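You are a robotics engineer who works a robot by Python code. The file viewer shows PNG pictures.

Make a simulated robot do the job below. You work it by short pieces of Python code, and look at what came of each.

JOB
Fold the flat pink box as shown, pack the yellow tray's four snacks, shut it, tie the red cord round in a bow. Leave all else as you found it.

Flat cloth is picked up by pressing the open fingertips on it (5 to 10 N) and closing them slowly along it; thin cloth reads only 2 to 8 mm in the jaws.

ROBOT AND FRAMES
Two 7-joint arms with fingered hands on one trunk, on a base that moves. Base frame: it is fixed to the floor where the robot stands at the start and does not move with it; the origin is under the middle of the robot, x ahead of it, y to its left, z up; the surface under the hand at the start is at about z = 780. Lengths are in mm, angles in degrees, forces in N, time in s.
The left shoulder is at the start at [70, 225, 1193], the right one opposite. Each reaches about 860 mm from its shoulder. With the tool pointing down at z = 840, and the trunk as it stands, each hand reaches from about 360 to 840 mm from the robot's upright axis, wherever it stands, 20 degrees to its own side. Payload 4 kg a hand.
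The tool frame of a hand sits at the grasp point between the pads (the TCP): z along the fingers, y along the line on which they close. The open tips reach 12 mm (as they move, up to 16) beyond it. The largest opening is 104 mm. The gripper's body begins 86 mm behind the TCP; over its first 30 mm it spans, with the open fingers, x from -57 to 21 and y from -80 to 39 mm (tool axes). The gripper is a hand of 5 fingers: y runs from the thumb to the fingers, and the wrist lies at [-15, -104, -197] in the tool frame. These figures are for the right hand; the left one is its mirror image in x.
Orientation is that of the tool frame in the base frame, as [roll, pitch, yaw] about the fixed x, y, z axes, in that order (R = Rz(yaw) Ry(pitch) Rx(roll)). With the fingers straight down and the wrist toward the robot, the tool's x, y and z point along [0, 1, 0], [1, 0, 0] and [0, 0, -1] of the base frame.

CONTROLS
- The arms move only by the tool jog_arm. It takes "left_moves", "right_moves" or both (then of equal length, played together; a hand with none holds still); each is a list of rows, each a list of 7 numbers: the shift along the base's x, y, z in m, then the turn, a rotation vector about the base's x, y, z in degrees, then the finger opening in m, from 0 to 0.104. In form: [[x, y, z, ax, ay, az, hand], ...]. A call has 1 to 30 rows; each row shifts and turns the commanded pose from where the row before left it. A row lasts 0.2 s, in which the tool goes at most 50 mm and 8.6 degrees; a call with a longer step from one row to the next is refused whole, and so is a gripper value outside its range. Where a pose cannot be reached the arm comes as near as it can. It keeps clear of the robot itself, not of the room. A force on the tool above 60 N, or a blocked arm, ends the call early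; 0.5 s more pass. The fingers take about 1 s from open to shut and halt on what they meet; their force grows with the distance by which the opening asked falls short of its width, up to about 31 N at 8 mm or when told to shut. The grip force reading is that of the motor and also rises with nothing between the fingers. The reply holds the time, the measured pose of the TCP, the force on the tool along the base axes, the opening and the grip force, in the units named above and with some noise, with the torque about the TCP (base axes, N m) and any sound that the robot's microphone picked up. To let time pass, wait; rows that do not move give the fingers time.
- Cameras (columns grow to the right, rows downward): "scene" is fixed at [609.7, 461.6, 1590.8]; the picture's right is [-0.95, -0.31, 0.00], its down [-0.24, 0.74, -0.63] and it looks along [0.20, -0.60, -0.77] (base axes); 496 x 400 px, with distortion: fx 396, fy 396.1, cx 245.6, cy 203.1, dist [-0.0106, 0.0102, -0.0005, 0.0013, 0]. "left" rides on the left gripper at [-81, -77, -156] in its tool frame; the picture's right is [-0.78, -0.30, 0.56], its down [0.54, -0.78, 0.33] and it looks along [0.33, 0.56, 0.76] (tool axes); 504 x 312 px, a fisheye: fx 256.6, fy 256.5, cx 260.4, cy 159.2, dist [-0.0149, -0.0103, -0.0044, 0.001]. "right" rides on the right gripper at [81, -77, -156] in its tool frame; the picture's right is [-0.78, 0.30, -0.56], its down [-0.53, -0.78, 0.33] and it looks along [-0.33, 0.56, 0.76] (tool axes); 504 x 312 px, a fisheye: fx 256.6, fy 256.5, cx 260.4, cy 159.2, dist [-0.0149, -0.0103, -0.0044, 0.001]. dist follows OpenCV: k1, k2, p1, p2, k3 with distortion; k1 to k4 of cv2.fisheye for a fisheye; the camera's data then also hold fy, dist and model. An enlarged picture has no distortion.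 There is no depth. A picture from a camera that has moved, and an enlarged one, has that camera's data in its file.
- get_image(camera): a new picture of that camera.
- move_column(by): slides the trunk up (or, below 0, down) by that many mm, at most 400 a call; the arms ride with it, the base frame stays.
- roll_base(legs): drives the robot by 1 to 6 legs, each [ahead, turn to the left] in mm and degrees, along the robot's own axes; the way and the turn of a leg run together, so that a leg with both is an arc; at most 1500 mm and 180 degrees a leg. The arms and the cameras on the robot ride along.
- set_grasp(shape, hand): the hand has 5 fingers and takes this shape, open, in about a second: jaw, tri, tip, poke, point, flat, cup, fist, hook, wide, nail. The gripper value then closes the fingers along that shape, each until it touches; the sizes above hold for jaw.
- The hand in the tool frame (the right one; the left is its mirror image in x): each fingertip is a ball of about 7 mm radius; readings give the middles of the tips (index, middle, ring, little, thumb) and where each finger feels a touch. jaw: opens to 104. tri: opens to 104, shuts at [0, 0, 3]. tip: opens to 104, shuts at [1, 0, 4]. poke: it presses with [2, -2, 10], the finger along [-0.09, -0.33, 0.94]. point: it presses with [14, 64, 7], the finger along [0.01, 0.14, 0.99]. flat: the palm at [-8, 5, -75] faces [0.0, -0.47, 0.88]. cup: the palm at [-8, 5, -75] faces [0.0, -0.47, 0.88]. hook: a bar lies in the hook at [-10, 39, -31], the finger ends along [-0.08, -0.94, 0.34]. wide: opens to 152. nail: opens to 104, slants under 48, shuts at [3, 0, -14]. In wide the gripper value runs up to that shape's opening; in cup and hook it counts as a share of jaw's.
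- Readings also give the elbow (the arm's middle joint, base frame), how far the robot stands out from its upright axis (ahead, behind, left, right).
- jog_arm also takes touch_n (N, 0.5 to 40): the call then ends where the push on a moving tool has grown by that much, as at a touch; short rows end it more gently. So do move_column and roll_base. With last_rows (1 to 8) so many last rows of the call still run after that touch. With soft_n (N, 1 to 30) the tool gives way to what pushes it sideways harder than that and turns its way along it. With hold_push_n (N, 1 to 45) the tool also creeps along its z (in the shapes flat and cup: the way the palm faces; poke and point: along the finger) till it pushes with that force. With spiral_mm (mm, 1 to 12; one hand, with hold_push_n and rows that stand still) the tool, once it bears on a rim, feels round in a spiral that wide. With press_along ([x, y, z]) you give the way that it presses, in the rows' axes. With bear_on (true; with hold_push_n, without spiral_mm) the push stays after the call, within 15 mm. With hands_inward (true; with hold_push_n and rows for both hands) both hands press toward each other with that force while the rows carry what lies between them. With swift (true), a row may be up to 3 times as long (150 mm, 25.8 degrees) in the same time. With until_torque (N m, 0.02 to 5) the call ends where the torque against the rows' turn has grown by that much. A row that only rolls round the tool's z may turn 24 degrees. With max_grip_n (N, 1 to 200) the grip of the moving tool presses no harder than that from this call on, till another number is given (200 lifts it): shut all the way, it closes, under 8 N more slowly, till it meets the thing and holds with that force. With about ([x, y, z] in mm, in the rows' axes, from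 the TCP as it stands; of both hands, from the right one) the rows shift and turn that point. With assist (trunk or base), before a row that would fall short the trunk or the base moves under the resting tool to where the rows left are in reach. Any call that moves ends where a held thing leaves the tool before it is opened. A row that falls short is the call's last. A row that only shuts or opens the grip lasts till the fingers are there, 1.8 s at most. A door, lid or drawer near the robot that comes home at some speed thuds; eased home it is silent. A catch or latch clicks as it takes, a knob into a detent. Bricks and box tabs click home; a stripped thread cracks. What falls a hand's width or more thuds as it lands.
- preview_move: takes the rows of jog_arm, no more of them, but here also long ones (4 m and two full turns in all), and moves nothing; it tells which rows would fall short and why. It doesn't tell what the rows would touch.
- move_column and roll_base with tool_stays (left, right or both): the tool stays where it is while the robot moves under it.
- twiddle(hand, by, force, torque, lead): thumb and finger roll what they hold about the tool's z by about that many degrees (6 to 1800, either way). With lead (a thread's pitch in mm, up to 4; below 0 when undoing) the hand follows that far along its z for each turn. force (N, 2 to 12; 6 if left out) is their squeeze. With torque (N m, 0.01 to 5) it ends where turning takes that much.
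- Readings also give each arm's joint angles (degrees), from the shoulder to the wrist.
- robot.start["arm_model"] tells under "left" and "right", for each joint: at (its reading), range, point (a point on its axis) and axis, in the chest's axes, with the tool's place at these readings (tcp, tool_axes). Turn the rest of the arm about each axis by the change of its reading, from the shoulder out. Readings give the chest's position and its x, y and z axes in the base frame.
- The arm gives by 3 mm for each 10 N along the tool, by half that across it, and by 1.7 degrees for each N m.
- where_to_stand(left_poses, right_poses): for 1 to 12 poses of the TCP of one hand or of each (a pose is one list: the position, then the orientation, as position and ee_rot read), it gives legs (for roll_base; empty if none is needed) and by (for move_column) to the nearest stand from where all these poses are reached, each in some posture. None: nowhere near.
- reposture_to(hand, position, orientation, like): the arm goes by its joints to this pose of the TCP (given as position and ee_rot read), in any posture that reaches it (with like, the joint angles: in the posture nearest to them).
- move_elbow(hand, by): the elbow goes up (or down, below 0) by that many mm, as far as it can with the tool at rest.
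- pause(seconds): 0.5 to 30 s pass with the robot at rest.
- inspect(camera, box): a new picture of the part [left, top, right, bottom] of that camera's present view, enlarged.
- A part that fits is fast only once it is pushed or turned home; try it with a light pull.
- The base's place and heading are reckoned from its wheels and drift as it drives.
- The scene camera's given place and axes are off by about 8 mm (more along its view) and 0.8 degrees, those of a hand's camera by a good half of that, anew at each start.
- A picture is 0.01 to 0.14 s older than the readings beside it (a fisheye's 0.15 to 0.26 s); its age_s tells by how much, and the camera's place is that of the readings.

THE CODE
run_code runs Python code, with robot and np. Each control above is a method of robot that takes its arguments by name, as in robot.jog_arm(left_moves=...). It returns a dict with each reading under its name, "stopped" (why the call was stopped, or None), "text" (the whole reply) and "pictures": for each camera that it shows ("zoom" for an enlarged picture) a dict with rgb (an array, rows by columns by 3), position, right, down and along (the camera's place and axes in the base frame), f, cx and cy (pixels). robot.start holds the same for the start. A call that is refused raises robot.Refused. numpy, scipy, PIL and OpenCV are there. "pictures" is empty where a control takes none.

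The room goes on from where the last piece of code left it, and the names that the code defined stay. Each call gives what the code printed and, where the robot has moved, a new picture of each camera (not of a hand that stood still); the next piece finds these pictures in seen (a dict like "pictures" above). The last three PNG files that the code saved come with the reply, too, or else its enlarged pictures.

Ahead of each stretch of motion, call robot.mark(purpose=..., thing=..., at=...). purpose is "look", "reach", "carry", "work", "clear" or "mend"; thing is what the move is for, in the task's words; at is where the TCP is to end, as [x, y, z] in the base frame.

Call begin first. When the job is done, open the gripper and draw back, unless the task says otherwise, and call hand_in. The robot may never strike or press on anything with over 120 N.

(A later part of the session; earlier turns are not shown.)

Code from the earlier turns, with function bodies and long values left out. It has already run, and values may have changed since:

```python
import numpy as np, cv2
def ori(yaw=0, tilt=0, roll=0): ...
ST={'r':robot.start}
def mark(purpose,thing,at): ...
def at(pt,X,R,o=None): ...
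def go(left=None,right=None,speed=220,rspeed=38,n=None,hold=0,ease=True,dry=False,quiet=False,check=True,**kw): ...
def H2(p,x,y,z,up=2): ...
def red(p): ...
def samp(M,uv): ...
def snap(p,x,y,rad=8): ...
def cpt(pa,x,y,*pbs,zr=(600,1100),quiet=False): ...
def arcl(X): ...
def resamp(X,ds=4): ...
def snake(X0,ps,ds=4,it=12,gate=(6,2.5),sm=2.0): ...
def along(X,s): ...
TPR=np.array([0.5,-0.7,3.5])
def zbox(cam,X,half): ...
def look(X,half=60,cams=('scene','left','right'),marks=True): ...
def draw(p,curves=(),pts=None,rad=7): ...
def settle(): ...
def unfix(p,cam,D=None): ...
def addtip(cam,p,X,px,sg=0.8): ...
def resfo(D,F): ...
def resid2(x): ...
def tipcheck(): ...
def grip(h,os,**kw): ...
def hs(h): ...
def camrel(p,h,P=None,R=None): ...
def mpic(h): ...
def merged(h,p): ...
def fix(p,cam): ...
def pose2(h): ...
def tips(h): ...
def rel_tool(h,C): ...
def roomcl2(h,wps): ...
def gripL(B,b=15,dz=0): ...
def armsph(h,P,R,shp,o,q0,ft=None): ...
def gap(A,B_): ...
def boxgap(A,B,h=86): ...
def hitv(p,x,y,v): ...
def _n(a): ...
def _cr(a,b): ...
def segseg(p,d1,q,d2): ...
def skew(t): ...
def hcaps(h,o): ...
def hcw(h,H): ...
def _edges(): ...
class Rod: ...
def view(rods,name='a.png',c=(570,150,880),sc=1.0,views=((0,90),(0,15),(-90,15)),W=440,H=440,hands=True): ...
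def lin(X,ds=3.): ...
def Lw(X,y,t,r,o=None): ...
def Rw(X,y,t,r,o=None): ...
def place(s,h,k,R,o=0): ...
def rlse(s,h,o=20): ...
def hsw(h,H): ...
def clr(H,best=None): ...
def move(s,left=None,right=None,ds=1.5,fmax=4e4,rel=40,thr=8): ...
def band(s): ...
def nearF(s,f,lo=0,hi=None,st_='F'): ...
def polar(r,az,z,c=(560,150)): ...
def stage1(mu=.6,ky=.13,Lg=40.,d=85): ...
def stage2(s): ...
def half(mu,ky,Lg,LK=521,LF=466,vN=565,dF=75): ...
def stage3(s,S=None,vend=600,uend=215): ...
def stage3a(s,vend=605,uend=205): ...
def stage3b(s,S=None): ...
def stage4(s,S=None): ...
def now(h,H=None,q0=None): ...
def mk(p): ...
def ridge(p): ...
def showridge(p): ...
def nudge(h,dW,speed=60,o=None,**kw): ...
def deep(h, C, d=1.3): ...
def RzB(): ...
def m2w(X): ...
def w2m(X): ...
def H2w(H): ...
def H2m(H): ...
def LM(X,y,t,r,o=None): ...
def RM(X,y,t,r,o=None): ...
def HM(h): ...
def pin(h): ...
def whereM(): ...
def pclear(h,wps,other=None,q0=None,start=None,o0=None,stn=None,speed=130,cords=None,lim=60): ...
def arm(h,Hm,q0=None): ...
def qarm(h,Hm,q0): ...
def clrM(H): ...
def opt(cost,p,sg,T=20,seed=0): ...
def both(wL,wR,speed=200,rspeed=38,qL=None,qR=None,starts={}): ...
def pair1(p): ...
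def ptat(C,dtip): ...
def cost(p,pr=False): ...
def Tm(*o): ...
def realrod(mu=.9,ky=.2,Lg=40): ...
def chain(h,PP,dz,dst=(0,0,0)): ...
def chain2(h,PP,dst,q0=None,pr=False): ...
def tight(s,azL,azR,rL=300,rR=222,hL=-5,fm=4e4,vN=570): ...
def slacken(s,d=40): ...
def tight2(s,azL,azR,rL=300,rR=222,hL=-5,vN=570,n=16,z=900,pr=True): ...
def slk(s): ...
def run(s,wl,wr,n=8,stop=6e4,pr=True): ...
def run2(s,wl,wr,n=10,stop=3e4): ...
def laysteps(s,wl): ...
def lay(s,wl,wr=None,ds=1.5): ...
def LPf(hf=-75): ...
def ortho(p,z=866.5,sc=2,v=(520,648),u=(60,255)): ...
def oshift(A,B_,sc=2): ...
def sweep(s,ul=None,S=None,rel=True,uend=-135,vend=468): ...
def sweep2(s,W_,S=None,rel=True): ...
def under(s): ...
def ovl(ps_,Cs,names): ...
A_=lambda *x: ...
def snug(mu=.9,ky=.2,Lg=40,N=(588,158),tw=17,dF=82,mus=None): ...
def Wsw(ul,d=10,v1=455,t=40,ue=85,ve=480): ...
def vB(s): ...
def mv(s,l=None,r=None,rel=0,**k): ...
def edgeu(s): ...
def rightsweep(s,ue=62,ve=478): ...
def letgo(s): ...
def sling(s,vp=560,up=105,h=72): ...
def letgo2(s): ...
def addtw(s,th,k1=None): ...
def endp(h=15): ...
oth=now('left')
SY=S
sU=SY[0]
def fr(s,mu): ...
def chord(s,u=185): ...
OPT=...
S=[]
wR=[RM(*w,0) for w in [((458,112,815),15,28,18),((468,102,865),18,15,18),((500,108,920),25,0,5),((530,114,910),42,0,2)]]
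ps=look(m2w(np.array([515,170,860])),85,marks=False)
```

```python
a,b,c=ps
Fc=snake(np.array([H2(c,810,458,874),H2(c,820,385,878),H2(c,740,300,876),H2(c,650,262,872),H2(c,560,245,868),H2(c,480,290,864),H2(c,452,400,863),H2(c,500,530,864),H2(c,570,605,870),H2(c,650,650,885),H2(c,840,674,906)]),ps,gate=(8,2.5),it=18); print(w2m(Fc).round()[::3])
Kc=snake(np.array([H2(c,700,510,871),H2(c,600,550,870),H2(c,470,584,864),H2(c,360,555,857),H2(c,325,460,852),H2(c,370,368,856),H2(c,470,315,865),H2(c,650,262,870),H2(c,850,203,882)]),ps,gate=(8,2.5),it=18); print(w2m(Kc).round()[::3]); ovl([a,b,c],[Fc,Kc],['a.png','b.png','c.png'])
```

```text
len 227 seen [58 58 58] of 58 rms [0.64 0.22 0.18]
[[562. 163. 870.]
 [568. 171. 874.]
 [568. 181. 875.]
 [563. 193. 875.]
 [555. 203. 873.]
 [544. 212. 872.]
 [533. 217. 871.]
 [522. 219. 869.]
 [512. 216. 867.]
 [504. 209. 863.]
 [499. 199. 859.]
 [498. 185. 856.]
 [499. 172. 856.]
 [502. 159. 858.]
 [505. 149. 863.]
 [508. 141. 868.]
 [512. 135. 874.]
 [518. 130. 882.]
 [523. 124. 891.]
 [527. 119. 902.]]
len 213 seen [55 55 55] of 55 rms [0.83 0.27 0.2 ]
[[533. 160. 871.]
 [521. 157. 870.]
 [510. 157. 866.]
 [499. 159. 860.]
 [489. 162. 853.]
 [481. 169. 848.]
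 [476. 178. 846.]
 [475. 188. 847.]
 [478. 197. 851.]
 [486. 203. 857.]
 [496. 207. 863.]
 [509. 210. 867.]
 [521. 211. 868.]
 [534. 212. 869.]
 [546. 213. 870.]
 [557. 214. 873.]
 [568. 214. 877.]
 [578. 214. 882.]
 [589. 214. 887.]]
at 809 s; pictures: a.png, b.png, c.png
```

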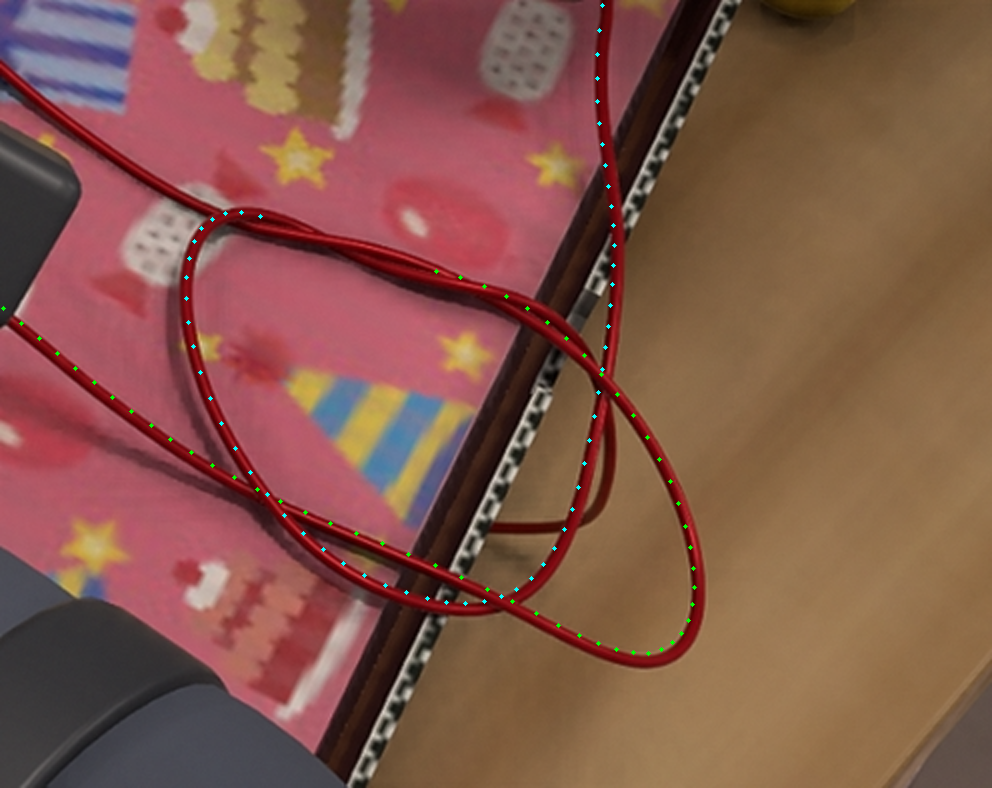

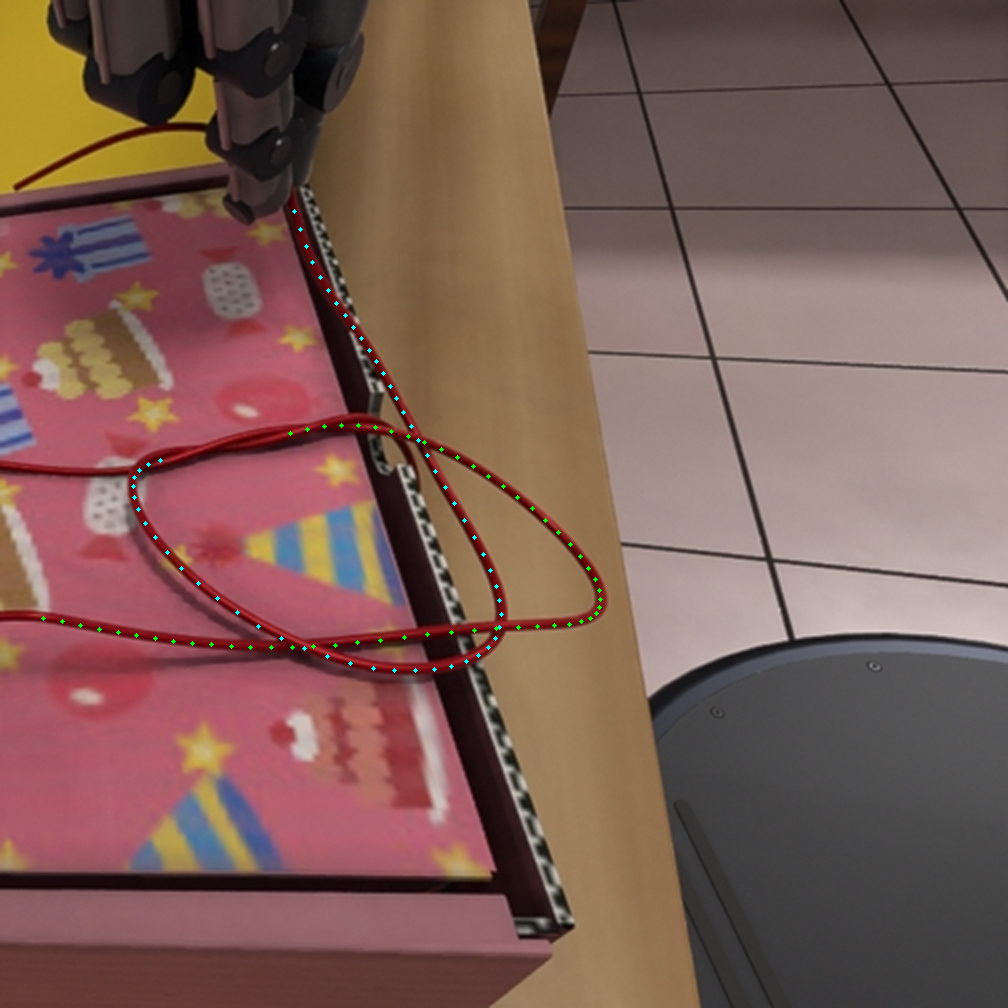

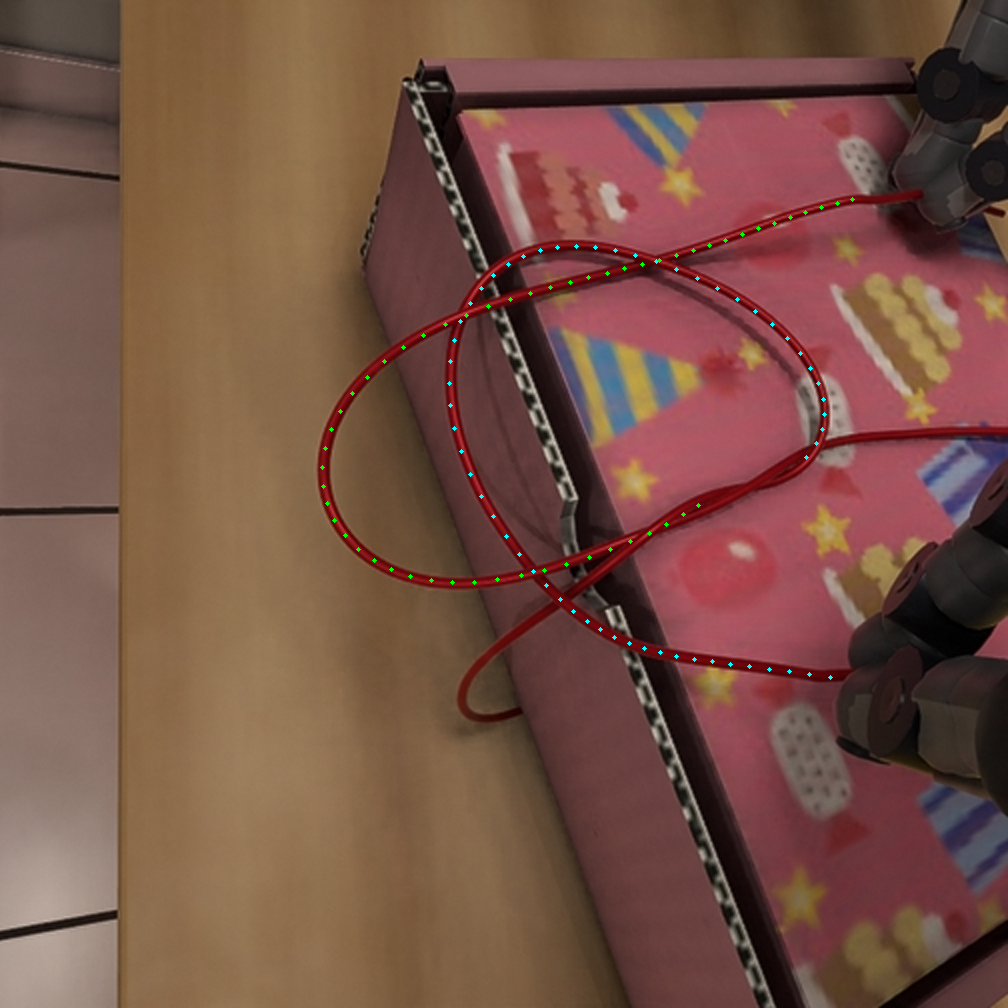

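```python
def rim(s):
    K_=lin(s.x[s.nF+30:],1.); return K_[K_[:,0].argmin()].round()
for mu in(.5,.7):
    sV=mv(fr(sU,mu),r=[((458,112,815),15,28,18),((468,102,865),18,15,18),((500,108,920),25,0,5),((531.6,114.2,909.3),42,0,2)],rel=20); print(mu,chord(sV),rim(sV))
    for vp,vl in((548,604),(542,604),(552,598)):
        s=mv(sV,r=[((vp,116,900),52,0,0),((vp,116,884),52,0,0)],l=[((vl,224,883),-75,10,-25)],rel=20); s3=letgo2(s); print('  ',vp,vl,chord(s),rim(s),'|',chord(s3),rim(s3),s3.x[0].round())
```

```text
0.5 (array([495., 184., 857.]), 298) [469. 187. 852.]
   548 604 (array([494., 185., 852.]), 300) [475. 190. 832.] | (array([492., 184., 851.]), 302) [473. 190. 834.] [593.  42. 868.]
   542 604 (array([493., 184., 849.]), 302) [473. 189. 833.] | (array([490., 185., 846.]), 305) [473. 189. 833.] [585.  45. 868.]
   552 598 (array([495., 184., 853.]), 299) [475. 193. 829.] | (array([493., 185., 852.]), 300) [473. 194. 830.] [598.  42. 868.]
0.7 (array([494., 184., 859.]), 300) [467. 187. 856.]
   548 604 (array([495., 184., 851.]), 302) [473. 188. 833.] | (array([491., 184., 850.]), 305) [471. 188. 834.] [567.  30. 867.]
   542 604 (array([493., 185., 850.]), 303) [473. 188. 833.] | (array([490., 184., 845.]), 308) [474. 188. 832.] [561.  30. 866.]
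   552 598 (array([496., 184., 852.]), 301) [472. 190. 830.] | (array([494., 185., 851.]), 302) [471. 191. 831.] [585.  36. 868.]
at 809 s; pictures: none, as the robot has not moved
```

```python
wR=[RM((542,116,900),52,0,0,0),RM((542,116,884),52,0,0,0)]; wL=[LM((602,223,883),-75,10,-25,0)]
print(both(wL,wR),pclear('right',wR)[0],pclear('left',wL)[0])
mark('carry','red cord',wR[-1][0])
r=go(wL,wR,speed=35,rspeed=20); settle(); whereM()
ps=look(m2w(np.array([530,150,860])),95,marks=False)
Fc=snake(Fc[:-6],ps,gate=(9,2.5),it=18); print(w2m(Fc).round()[::3]); Kc=snake(Kc[:-8],ps,gate=(12,2.5),it=18); print(w2m(Kc).round()[::3])
```

```text
((73, 'index', 'middle'), 'at 4/5') {'box': (10, 'index')} {'box': (9, 'thumb')}
L [582.4 240.9 886.1] ytr [-60.6  10.3 -25. ] F [0.4 1.1 0.3] w 0.1 g 3.6 el [ 283  416 1081] q [ 58  19 -55  47 105 -76 -54]
R [547.9 121.8 887.3] ytr [66.7 -0.1  0.2] F [ 0.8  0.9 -0.7] w 0.0 g 4.0 el [ 468 -277 1160] q [ 73  36 -96 101  59 -42  24]
L pinch(M) [601.9 222.6 882.7] ytr [-75.  10. -25.]
R pinch(M) [539.1 115.9 883.9] ytr [52. -0.  0.]
len 212 seen [50 52 52] of 52 rms [0.41 0.52 0.31]
[[561. 164. 872.]
 [566. 172. 875.]
 [565. 182. 877.]
 [559. 193. 878.]
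 [550. 202. 877.]
 [539. 210. 875.]
 [528. 215. 873.]
 [517. 217. 872.]
 [507. 216. 868.]
 [498. 211. 860.]
 [493. 201. 851.]
 [491. 187. 847.]
 [492. 172. 848.]
 [496. 158. 854.]
 [501. 148. 861.]
 [507. 140. 866.]
 [514. 134. 869.]
 [520. 127. 875.]]
len 206 seen [46 47 47] of 47 rms [0.54 0.35 0.42]
[[532. 160. 871.]
 [523. 158. 870.]
 [513. 158. 867.]
 [501. 159. 861.]
 [489. 163. 852.]
 [478. 170. 842.]
 [472. 180. 836.]
 [470. 192. 836.]
 [475. 203. 843.]
 [484. 210. 853.]
 [497. 213. 862.]
 [511. 213. 868.]
 [524. 214. 871.]
 [535. 214. 872.]
 [546. 211. 871.]
 [558. 207. 867.]]
at 811 s; pictures: scene, right, left, a.png, b.png, c.png
```

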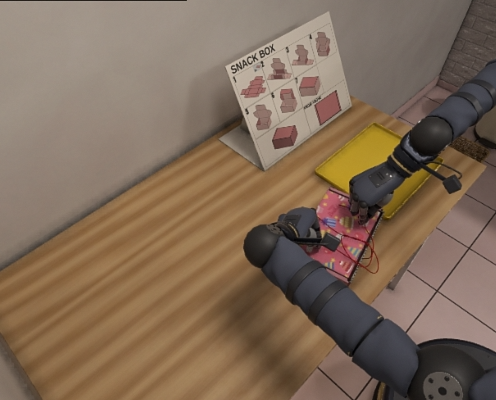

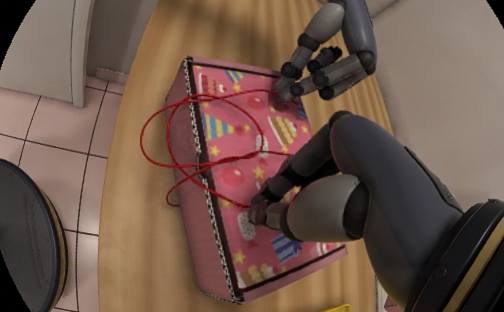

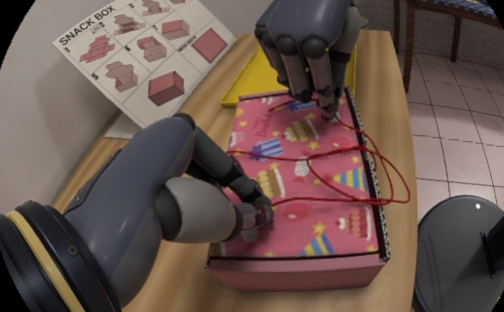

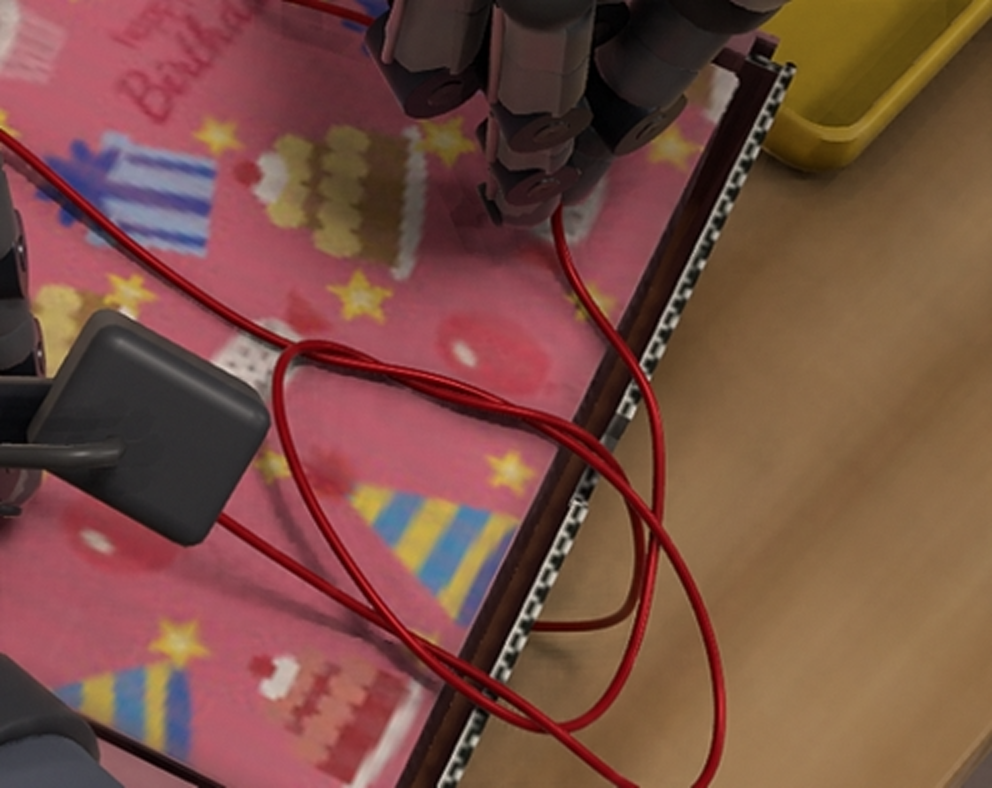

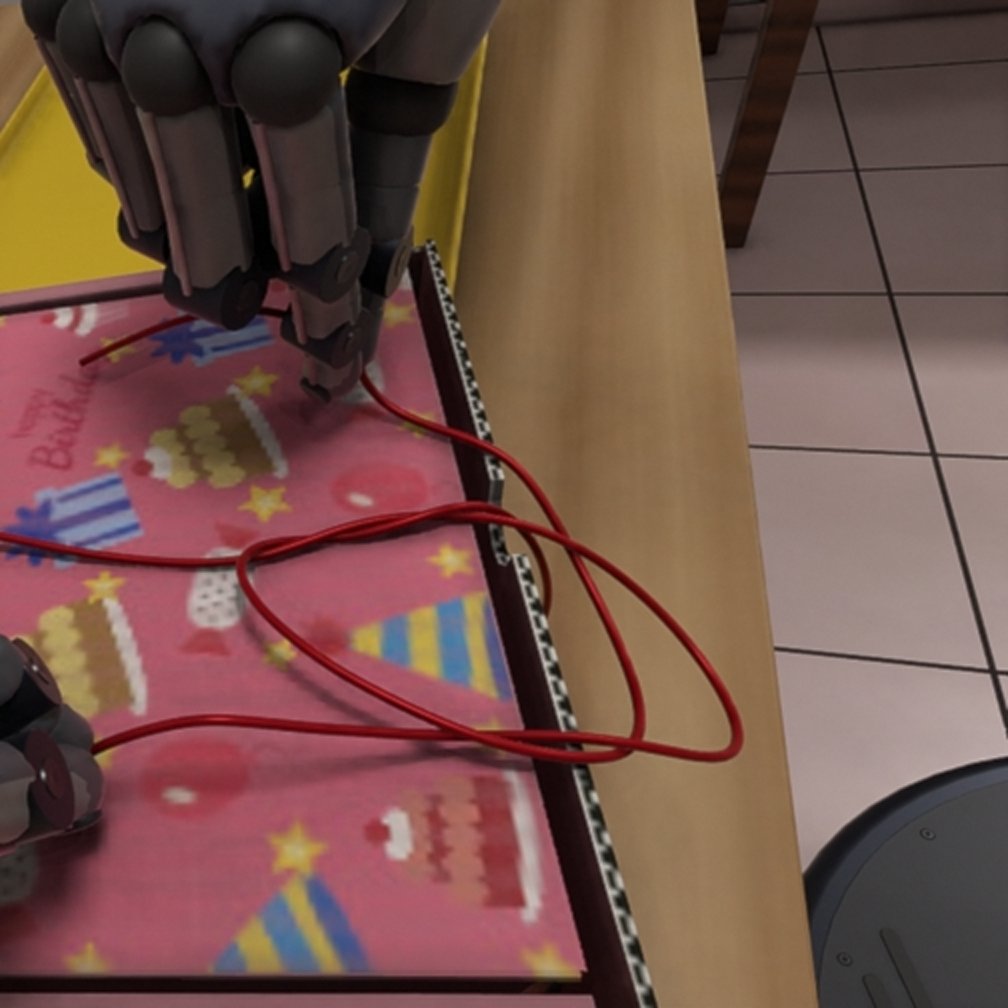

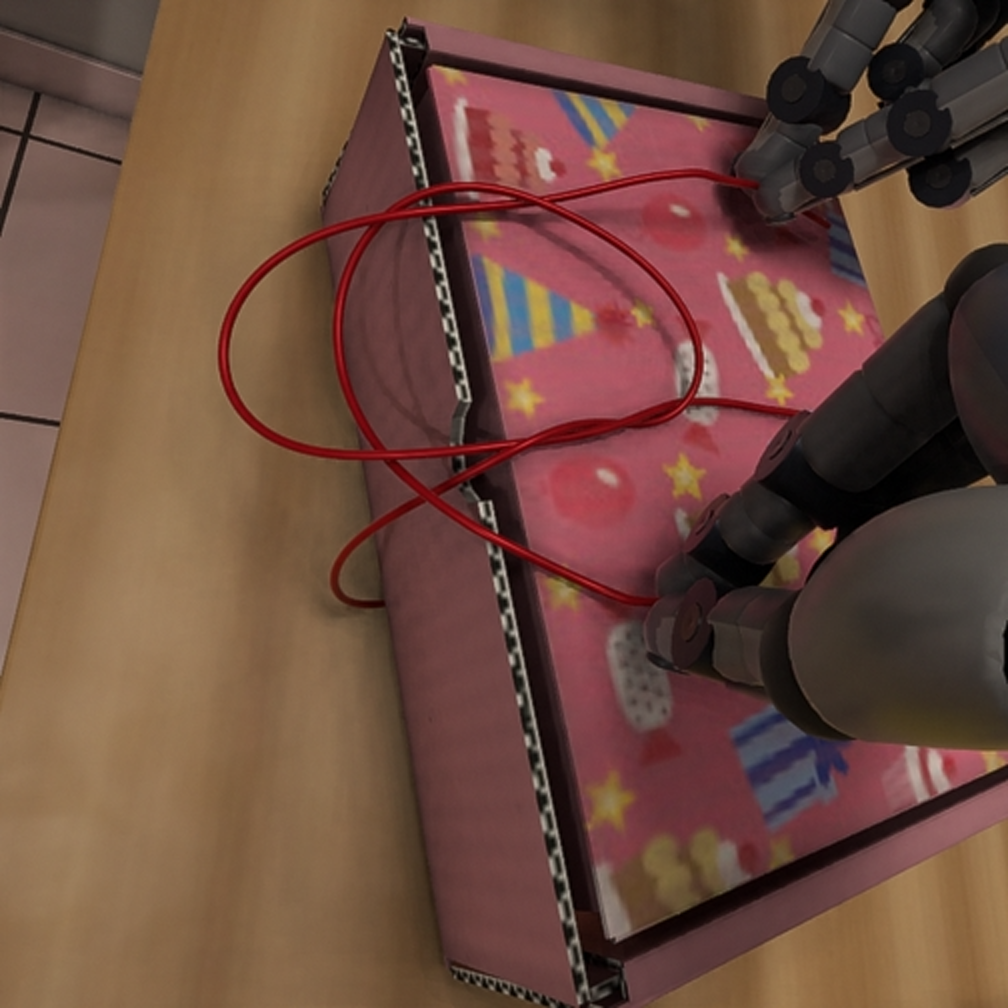

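```python
mark('clear','red cord',RM((540,112,925),48,0,0)[0])
go(None,[RM((547,115,882),52,0,0,0)],speed=25,quiet=True)
grip('right',[5,10,14,14])
go(None,[RM((545,113,905),52,0,0,14),RM((535,112,930),45,3,3,14)],speed=60,rspeed=25); settle(); whereM()
ps=look(m2w(np.array([530,150,860])),95,marks=False)
Fc=snake(Fc[:-3],ps,gate=(9,2.5),it=18); print(w2m(Fc).round()[::3]); Kc=snake(Kc[:-4],ps,gate=(9,2.5),it=18); print(w2m(Kc).round()[::3])
```

```text
>>  Lmean [0.01 0.11 0.09] | Rmean [ 0.03 -0.02  0.03]
right w 15.6 g 0.1 [ 1.1 14.3  4.3] [ -0.4 -15.2   3.6] d 29.5 
R [543.9 115.6 933.7] ytr [59.9  2.9  3.1] F [ 0.6 -0.3 -1. ] w 15.6 g 0.0 el [ 459 -302 1169] q [ 74  40 -92 108  56 -46  35]
L pinch(M) [601.9 222.6 882.7] ytr [-75.  10. -25.]
R pinch(M) [534.2 110.8 929.7] ytr [45.  3.  3.]
len 202 seen [51 51 51] of 51 rms [0.58 0.19 0.18]
[[564. 164. 870.]
 [567. 173. 875.]
 [565. 183. 878.]
 [559. 194. 878.]
 [549. 203. 877.]
 [538. 211. 875.]
 [526. 216. 873.]
 [515. 217. 870.]
 [506. 215. 866.]
 [499. 210. 859.]
 [494. 203. 852.]
 [491. 192. 847.]
 [491. 180. 846.]
 [493. 168. 848.]
 [496. 156. 853.]
 [500. 146. 859.]
 [506. 136. 865.]]
len 185 seen [47 48 48] of 48 rms [0.6  0.19 0.22]
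[[533. 159. 870.]
 [522. 157. 869.]
 [511. 157. 865.]
 [501. 158. 858.]
 [491. 161. 850.]
 [483. 166. 842.]
 [477. 173. 837.]
 [473. 183. 835.]
 [473. 193. 837.]
 [477. 202. 842.]
 [484. 208. 849.]
 [492. 211. 857.]
 [503. 212. 864.]
 [515. 214. 869.]
 [526. 215. 872.]
 [538. 213. 872.]]
at 816 s; pictures: scene, right, a.png, b.png, c.png
```

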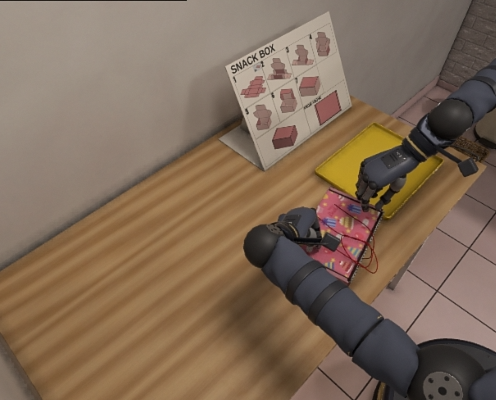

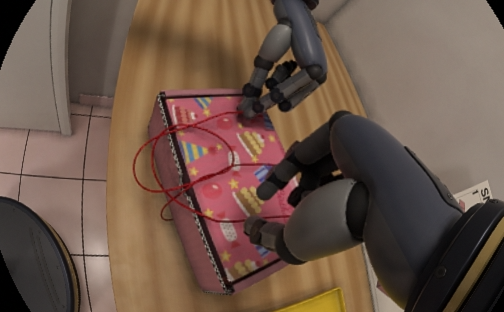

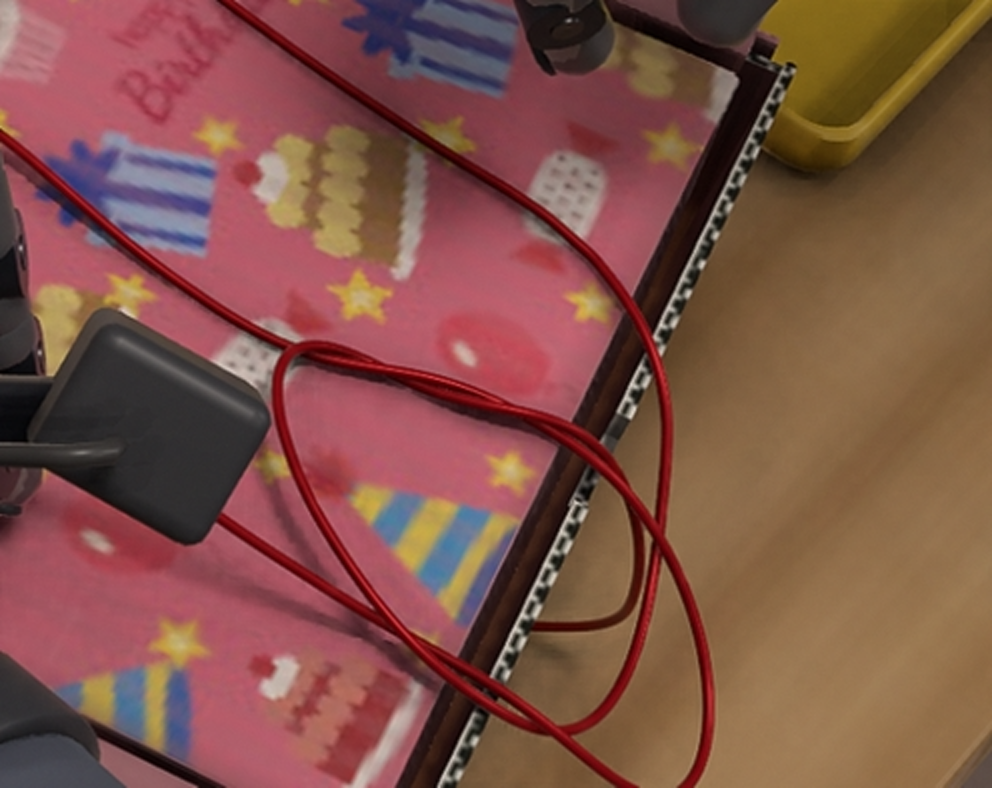

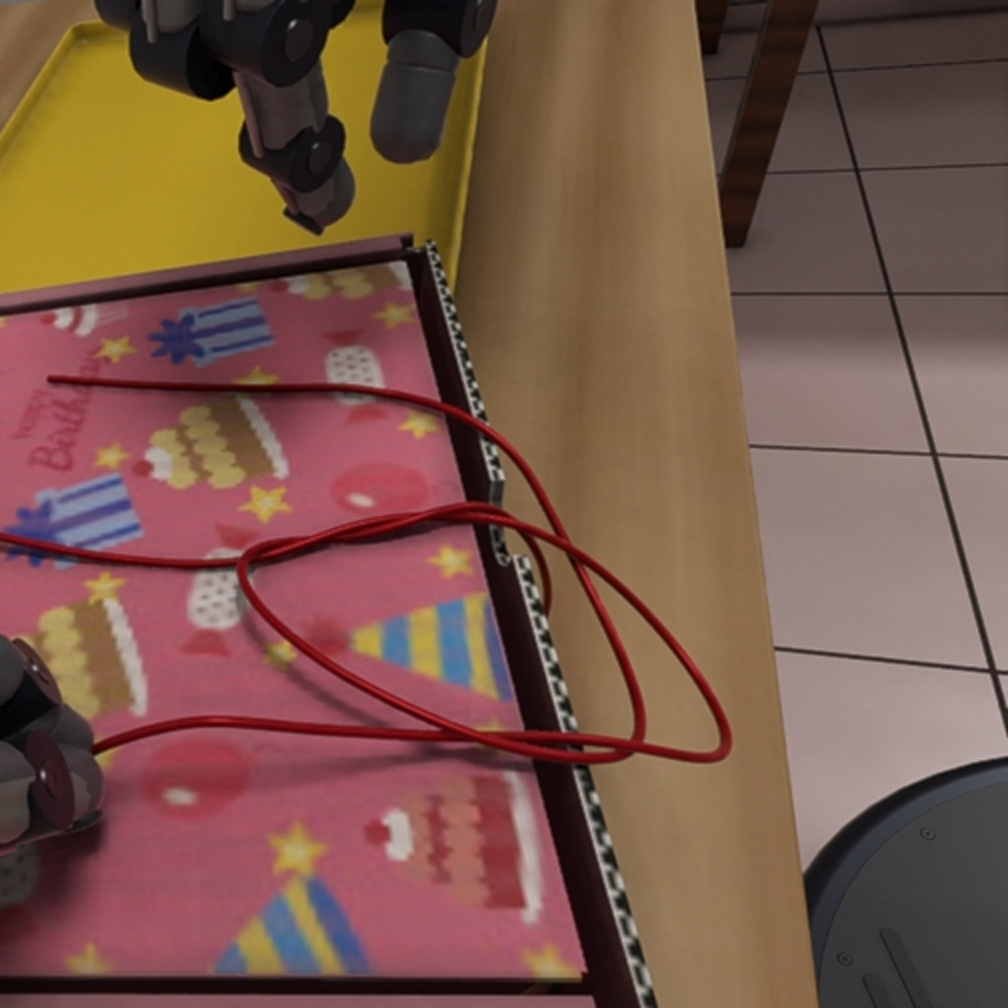

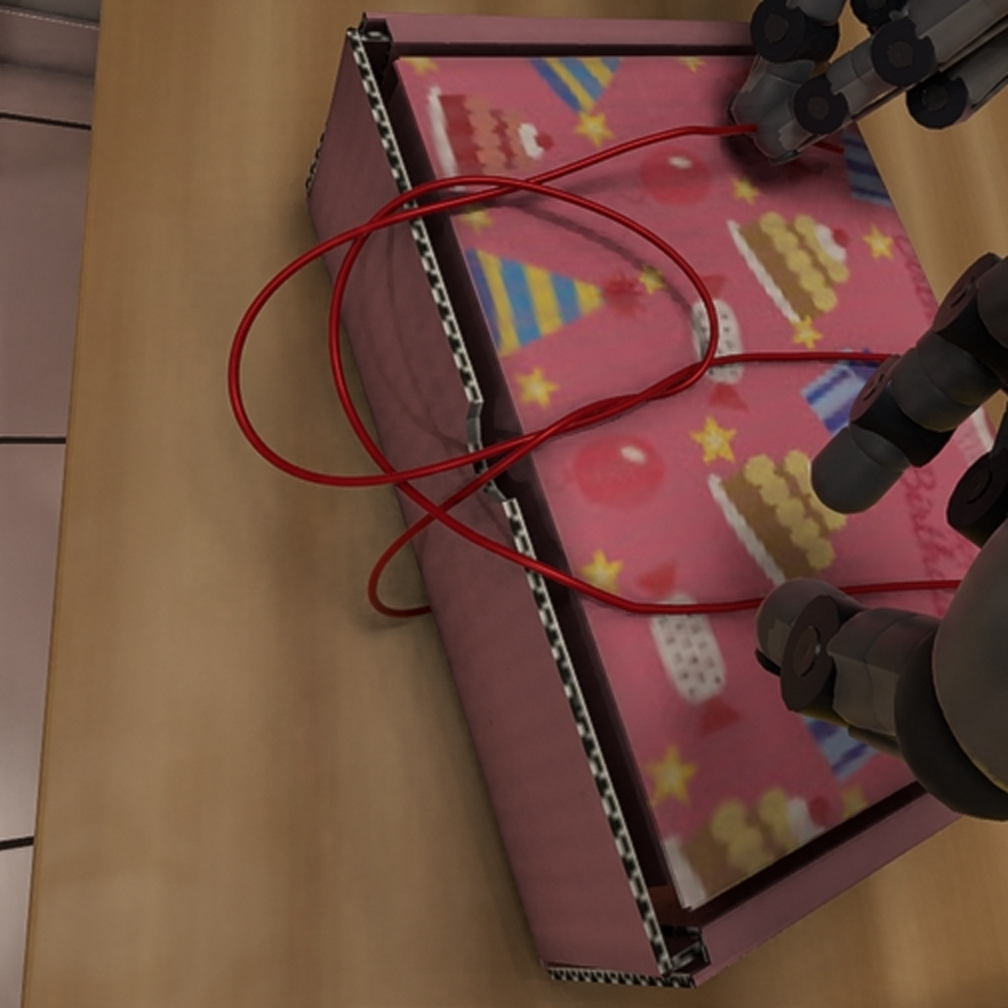

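```python
def state_now(mu):
    s=mv(fr(sU,mu),r=[((458,112,815),15,28,18),((468,102,865),18,15,18),((500,108,920),25,0,5),((531.6,114.2,909.3),42,0,2)],rel=20)
    s=mv(s,r=[((547,115,900),60,0,0),((547,115,882),60,0,0)],l=[((602,222.6,883),-75,10,-25)],rel=20); return letgo2(s)
sN={mu:state_now(mu) for mu in(.5,.7,.9)}
for mu,s in sN.items(): print(mu,chord(s),rim(s),s.x[0].round())
def catch(s,u=187,o=(0,33,8)):
    s=s.cp(); X,j=chord(s,u); k=s.nF-2-int(j/6); R=ori(*o); X=(s.x[k]+s.x[k+1])/2
    s.move(right=[at(TPR,X-R[:,2]*60+[0,0,20],R,8),at(TPR,X-R[:,2]*30,R,8)],ds=4,rel=0); s.move(right=[at(TPR,X,R,8)],rel=5,ds=1); print('moved',((s.x[k]+s.x[k+1])/2-X).round(1),'from tip',k*6); place(s,'right',k,R); return s,X,R
S=[]
s,X,R=catch(sN[.7]); S.append(s)
s=mv(s,r=[(X-R[:,2]*25,0,33,8)],rel=10); S.append(s)
s=mv(s,r=[((470,175,900),5,25,10)],rel=10); S.append(s)
s=mv(s,r=[((470,150,925),10,20,12)],l=[((635,225,888),-75,10,-25)],rel=10); S.append(s)
s=mv(s,r=[((480,125,945),15,15,15)],l=[((675,240,900),-65,10,-20)],rel=10,fmax=1e4); S.append(s); print(s.F)
view(S,'c.png',W=380,H=260,sc=1.3,c=(545,170,870),hands=False); SC=S
```

```text
0.5 (array([492., 184., 851.]), 302) [473. 190. 833.] [594.  43. 868.]
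0.7 (array([492., 184., 850.]), 304) [472. 189. 834.] [583.  37. 868.]
0.9 (array([491., 185., 848.]), 300) [471. 192. 833.] [569.  27. 866.]
   close {'rbox': (-2.5, 'index')}
moved [ 0.1  0.1 -0.2] from tip 180
right grab at [493. 187. 850.] tip dir in tool [-0.99 -0.1  -0.01]
   close {'rbox': (1.6, 'index')}
{'left': np.float64(1769.191575425987), 'right': np.float64(2035.0641800945766)}
at 816 s; pictures: c.png
```

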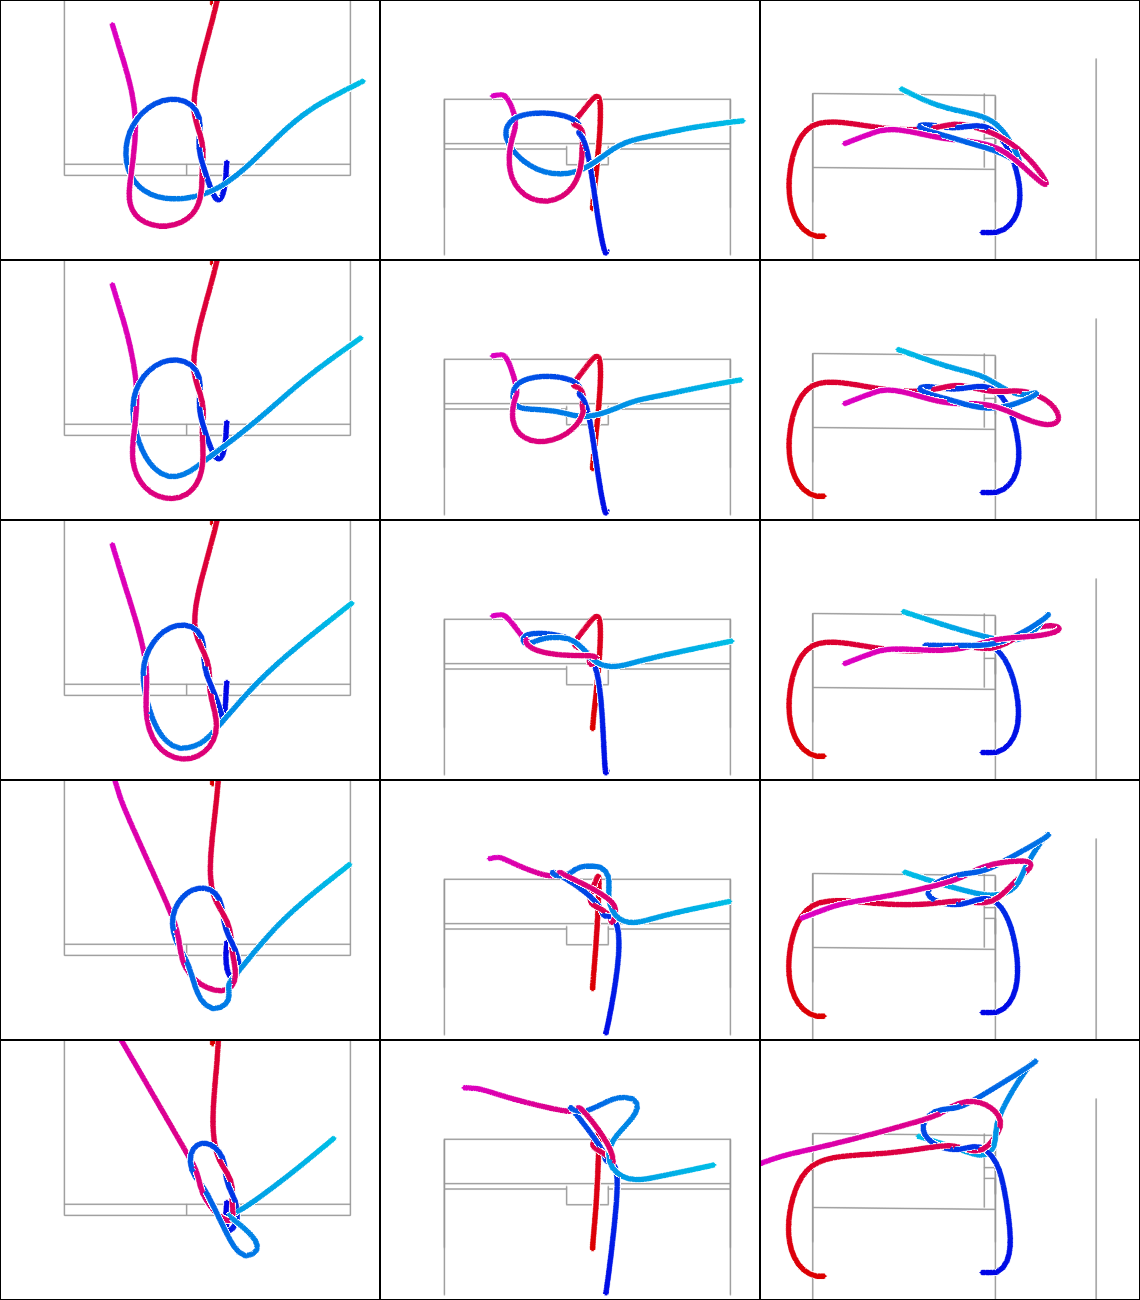

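```python
Y=lin(w2m(Fc),.5); Ys=Y[(Y[:,0]<500)]; Xg=Ys[np.argmin(abs(Ys[:,1]-192))]; og=(5,33,8); Rg=ori(*og); print(Xg)
wR=[RM((505,140,925),25,15,5,10),RM(Xg-Rg[:,2]*42,8,30,8,8),RM(Xg-Rg[:,2]*20,*og,8)]
allc=np.r_[lin(Fc,2),lin(Kc,2)]
print(pclear('right',wR,other=now('left'),cords=allc,lim=70)); print(clrM({'right':Rw(Xg,*og,8)}))
n,X_,r_=hsw('right',Rw(Xg,*og,8)); d=_n(X_[:,None]-w2m(lin(Kc,1))[None]).min(1)-r_; print('K',d.min().round(1),n[d.argmin()])
mark('reach','red cord',wR[-1][0])
r=go(None,wR,speed=80,rspeed=28); settle(); whereM()
ps=look(m2w(Xg),48)
Fc=snake(Fc,ps,gate=(4,2.5)); Kc=snake(Kc,ps,gate=(4,2.5)); print(ST['r']['right_fingertips'])
```

```text
[491.38585259 191.86707483 847.17473648]
({'box': (13, 'index'), 'cord': (15, 'thumb')}, array([ 38.,  20., -91., 111., -33., -84.,  97.]), array([ 375., -219.,  992.]))
{'rbox': (1.9, 'index'), 'rtable': (54.1, 'thumb'), 'rtray': (156.7, 'little')}
K 2.2 thumb
R [469.2 175.2 867.1] ytr [20.1 33.   7.9] F [ 0.4 -0.5  0.3] w 7.4 g 0.2 el [ 373 -219  992] q [ 37  20 -91 110 -33 -84  97]
L pinch(M) [601.9 222.6 882.8] ytr [-75.  10. -25.]
R pinch(M) [478.9 188.6 864.7] ytr [ 5. 33.  8.]
len 205 seen [30 39 23] of 52 rms [0.83 0.25 0.32]
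len 187 seen [34 45 41] of 47 rms [0.64 0.34 0.37]
[[0.6, 10.8, 4.6], [-8.8, -3.4, -47.3], [-25.0, -6.8, -54.5], [-35.3, -8.9, -62.5], [-0.1, -12.3, 2.7]]
at 820 s; pictures: scene, right, a.png, b.png, c.png
```

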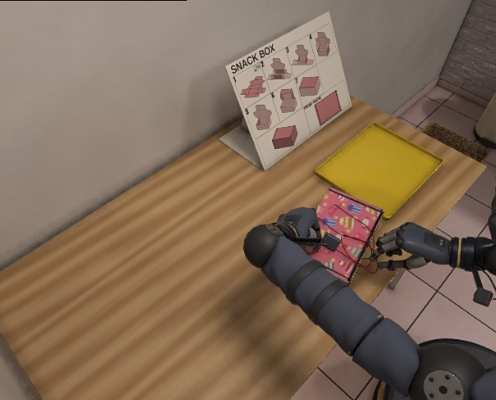

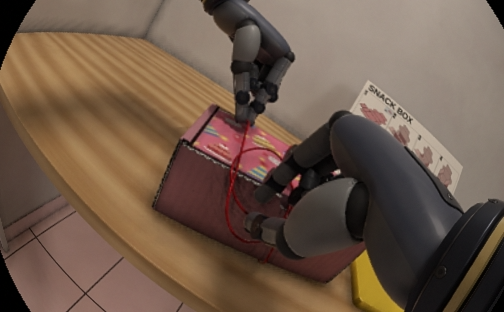

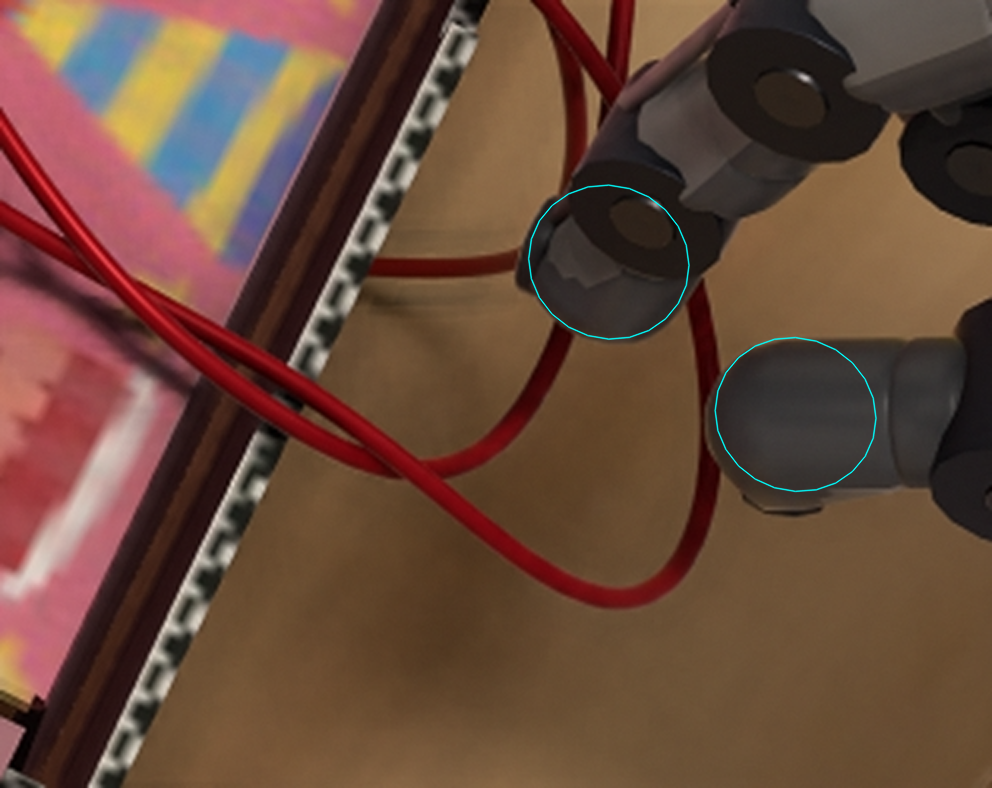

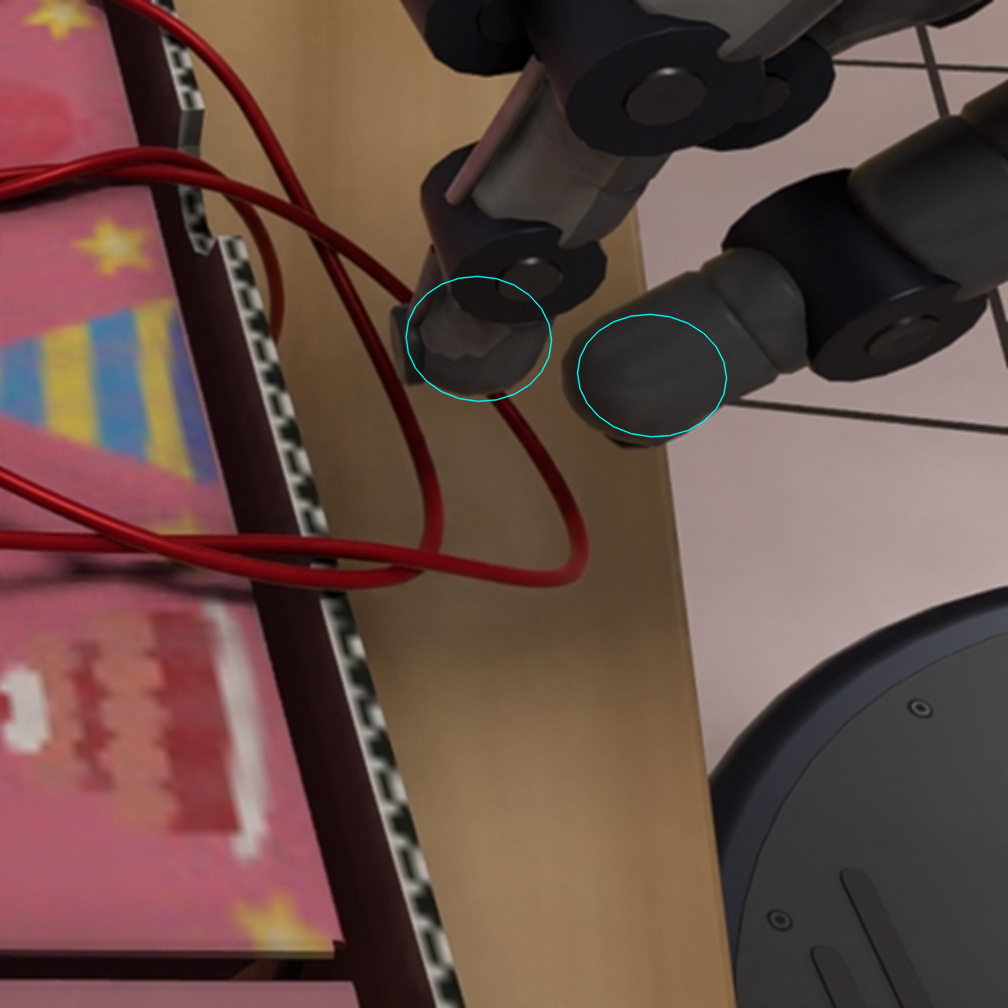

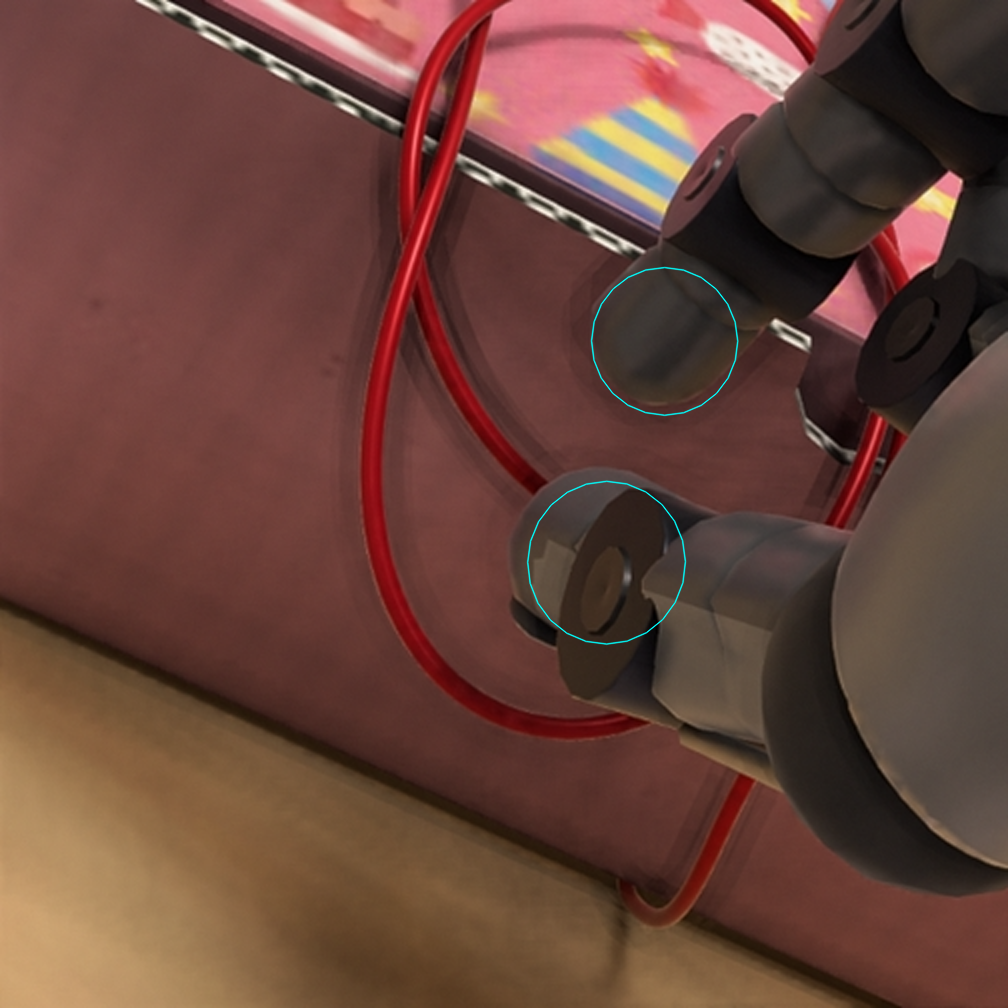

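```python
Cch=Fc[(w2m(Fc)[:,0]<503)&(w2m(Fc)[:,1]>160)]; print(w2m(Cch).round(1)[::2])
d=deep('right',Cch,d=1.0); P,R=pose2('right'); print(d,w2m(P+d+R@TPR))
Hn=H2m((P+d,R,8)); print(clrM({'right':Hn})); n,X_,r_=hsw('right',Hn); dd=_n(X_[:,None]-w2m(lin(Kc,1))[None]).min(1)-r_; print('K',dd.min().round(1),n[dd.argmin()])
nudge('right',d,speed=30)
ps=look(m2w(Xg),42)
```

```text
[[502.8 213.1 860.5]
 [497.8 208.6 855.8]
 [494.1 202.7 851.8]
 [491.8 195.9 848.8]
 [490.9 188.5 847.2]
 [491.3 180.7 847. ]
 [492.5 172.8 848. ]
 [494.2 164.7 849.9]]
right cord at tool offset [-1.3  1.  21. ] s 30 dir [-0.98 -0.17 -0.06] W [ 11.1   5.3 -17.1]
[ 11.61633355   5.49743675 -17.90105712] [491.55232299 190.98896741 846.79646718]
{'rbox': (1.8, 'index'), 'rtable': (53.8, 'thumb'), 'rtray': (155.8, 'little')}
K 2.7 thumb
at 821 s; pictures: scene, right, a.png, b.png, c.png
```

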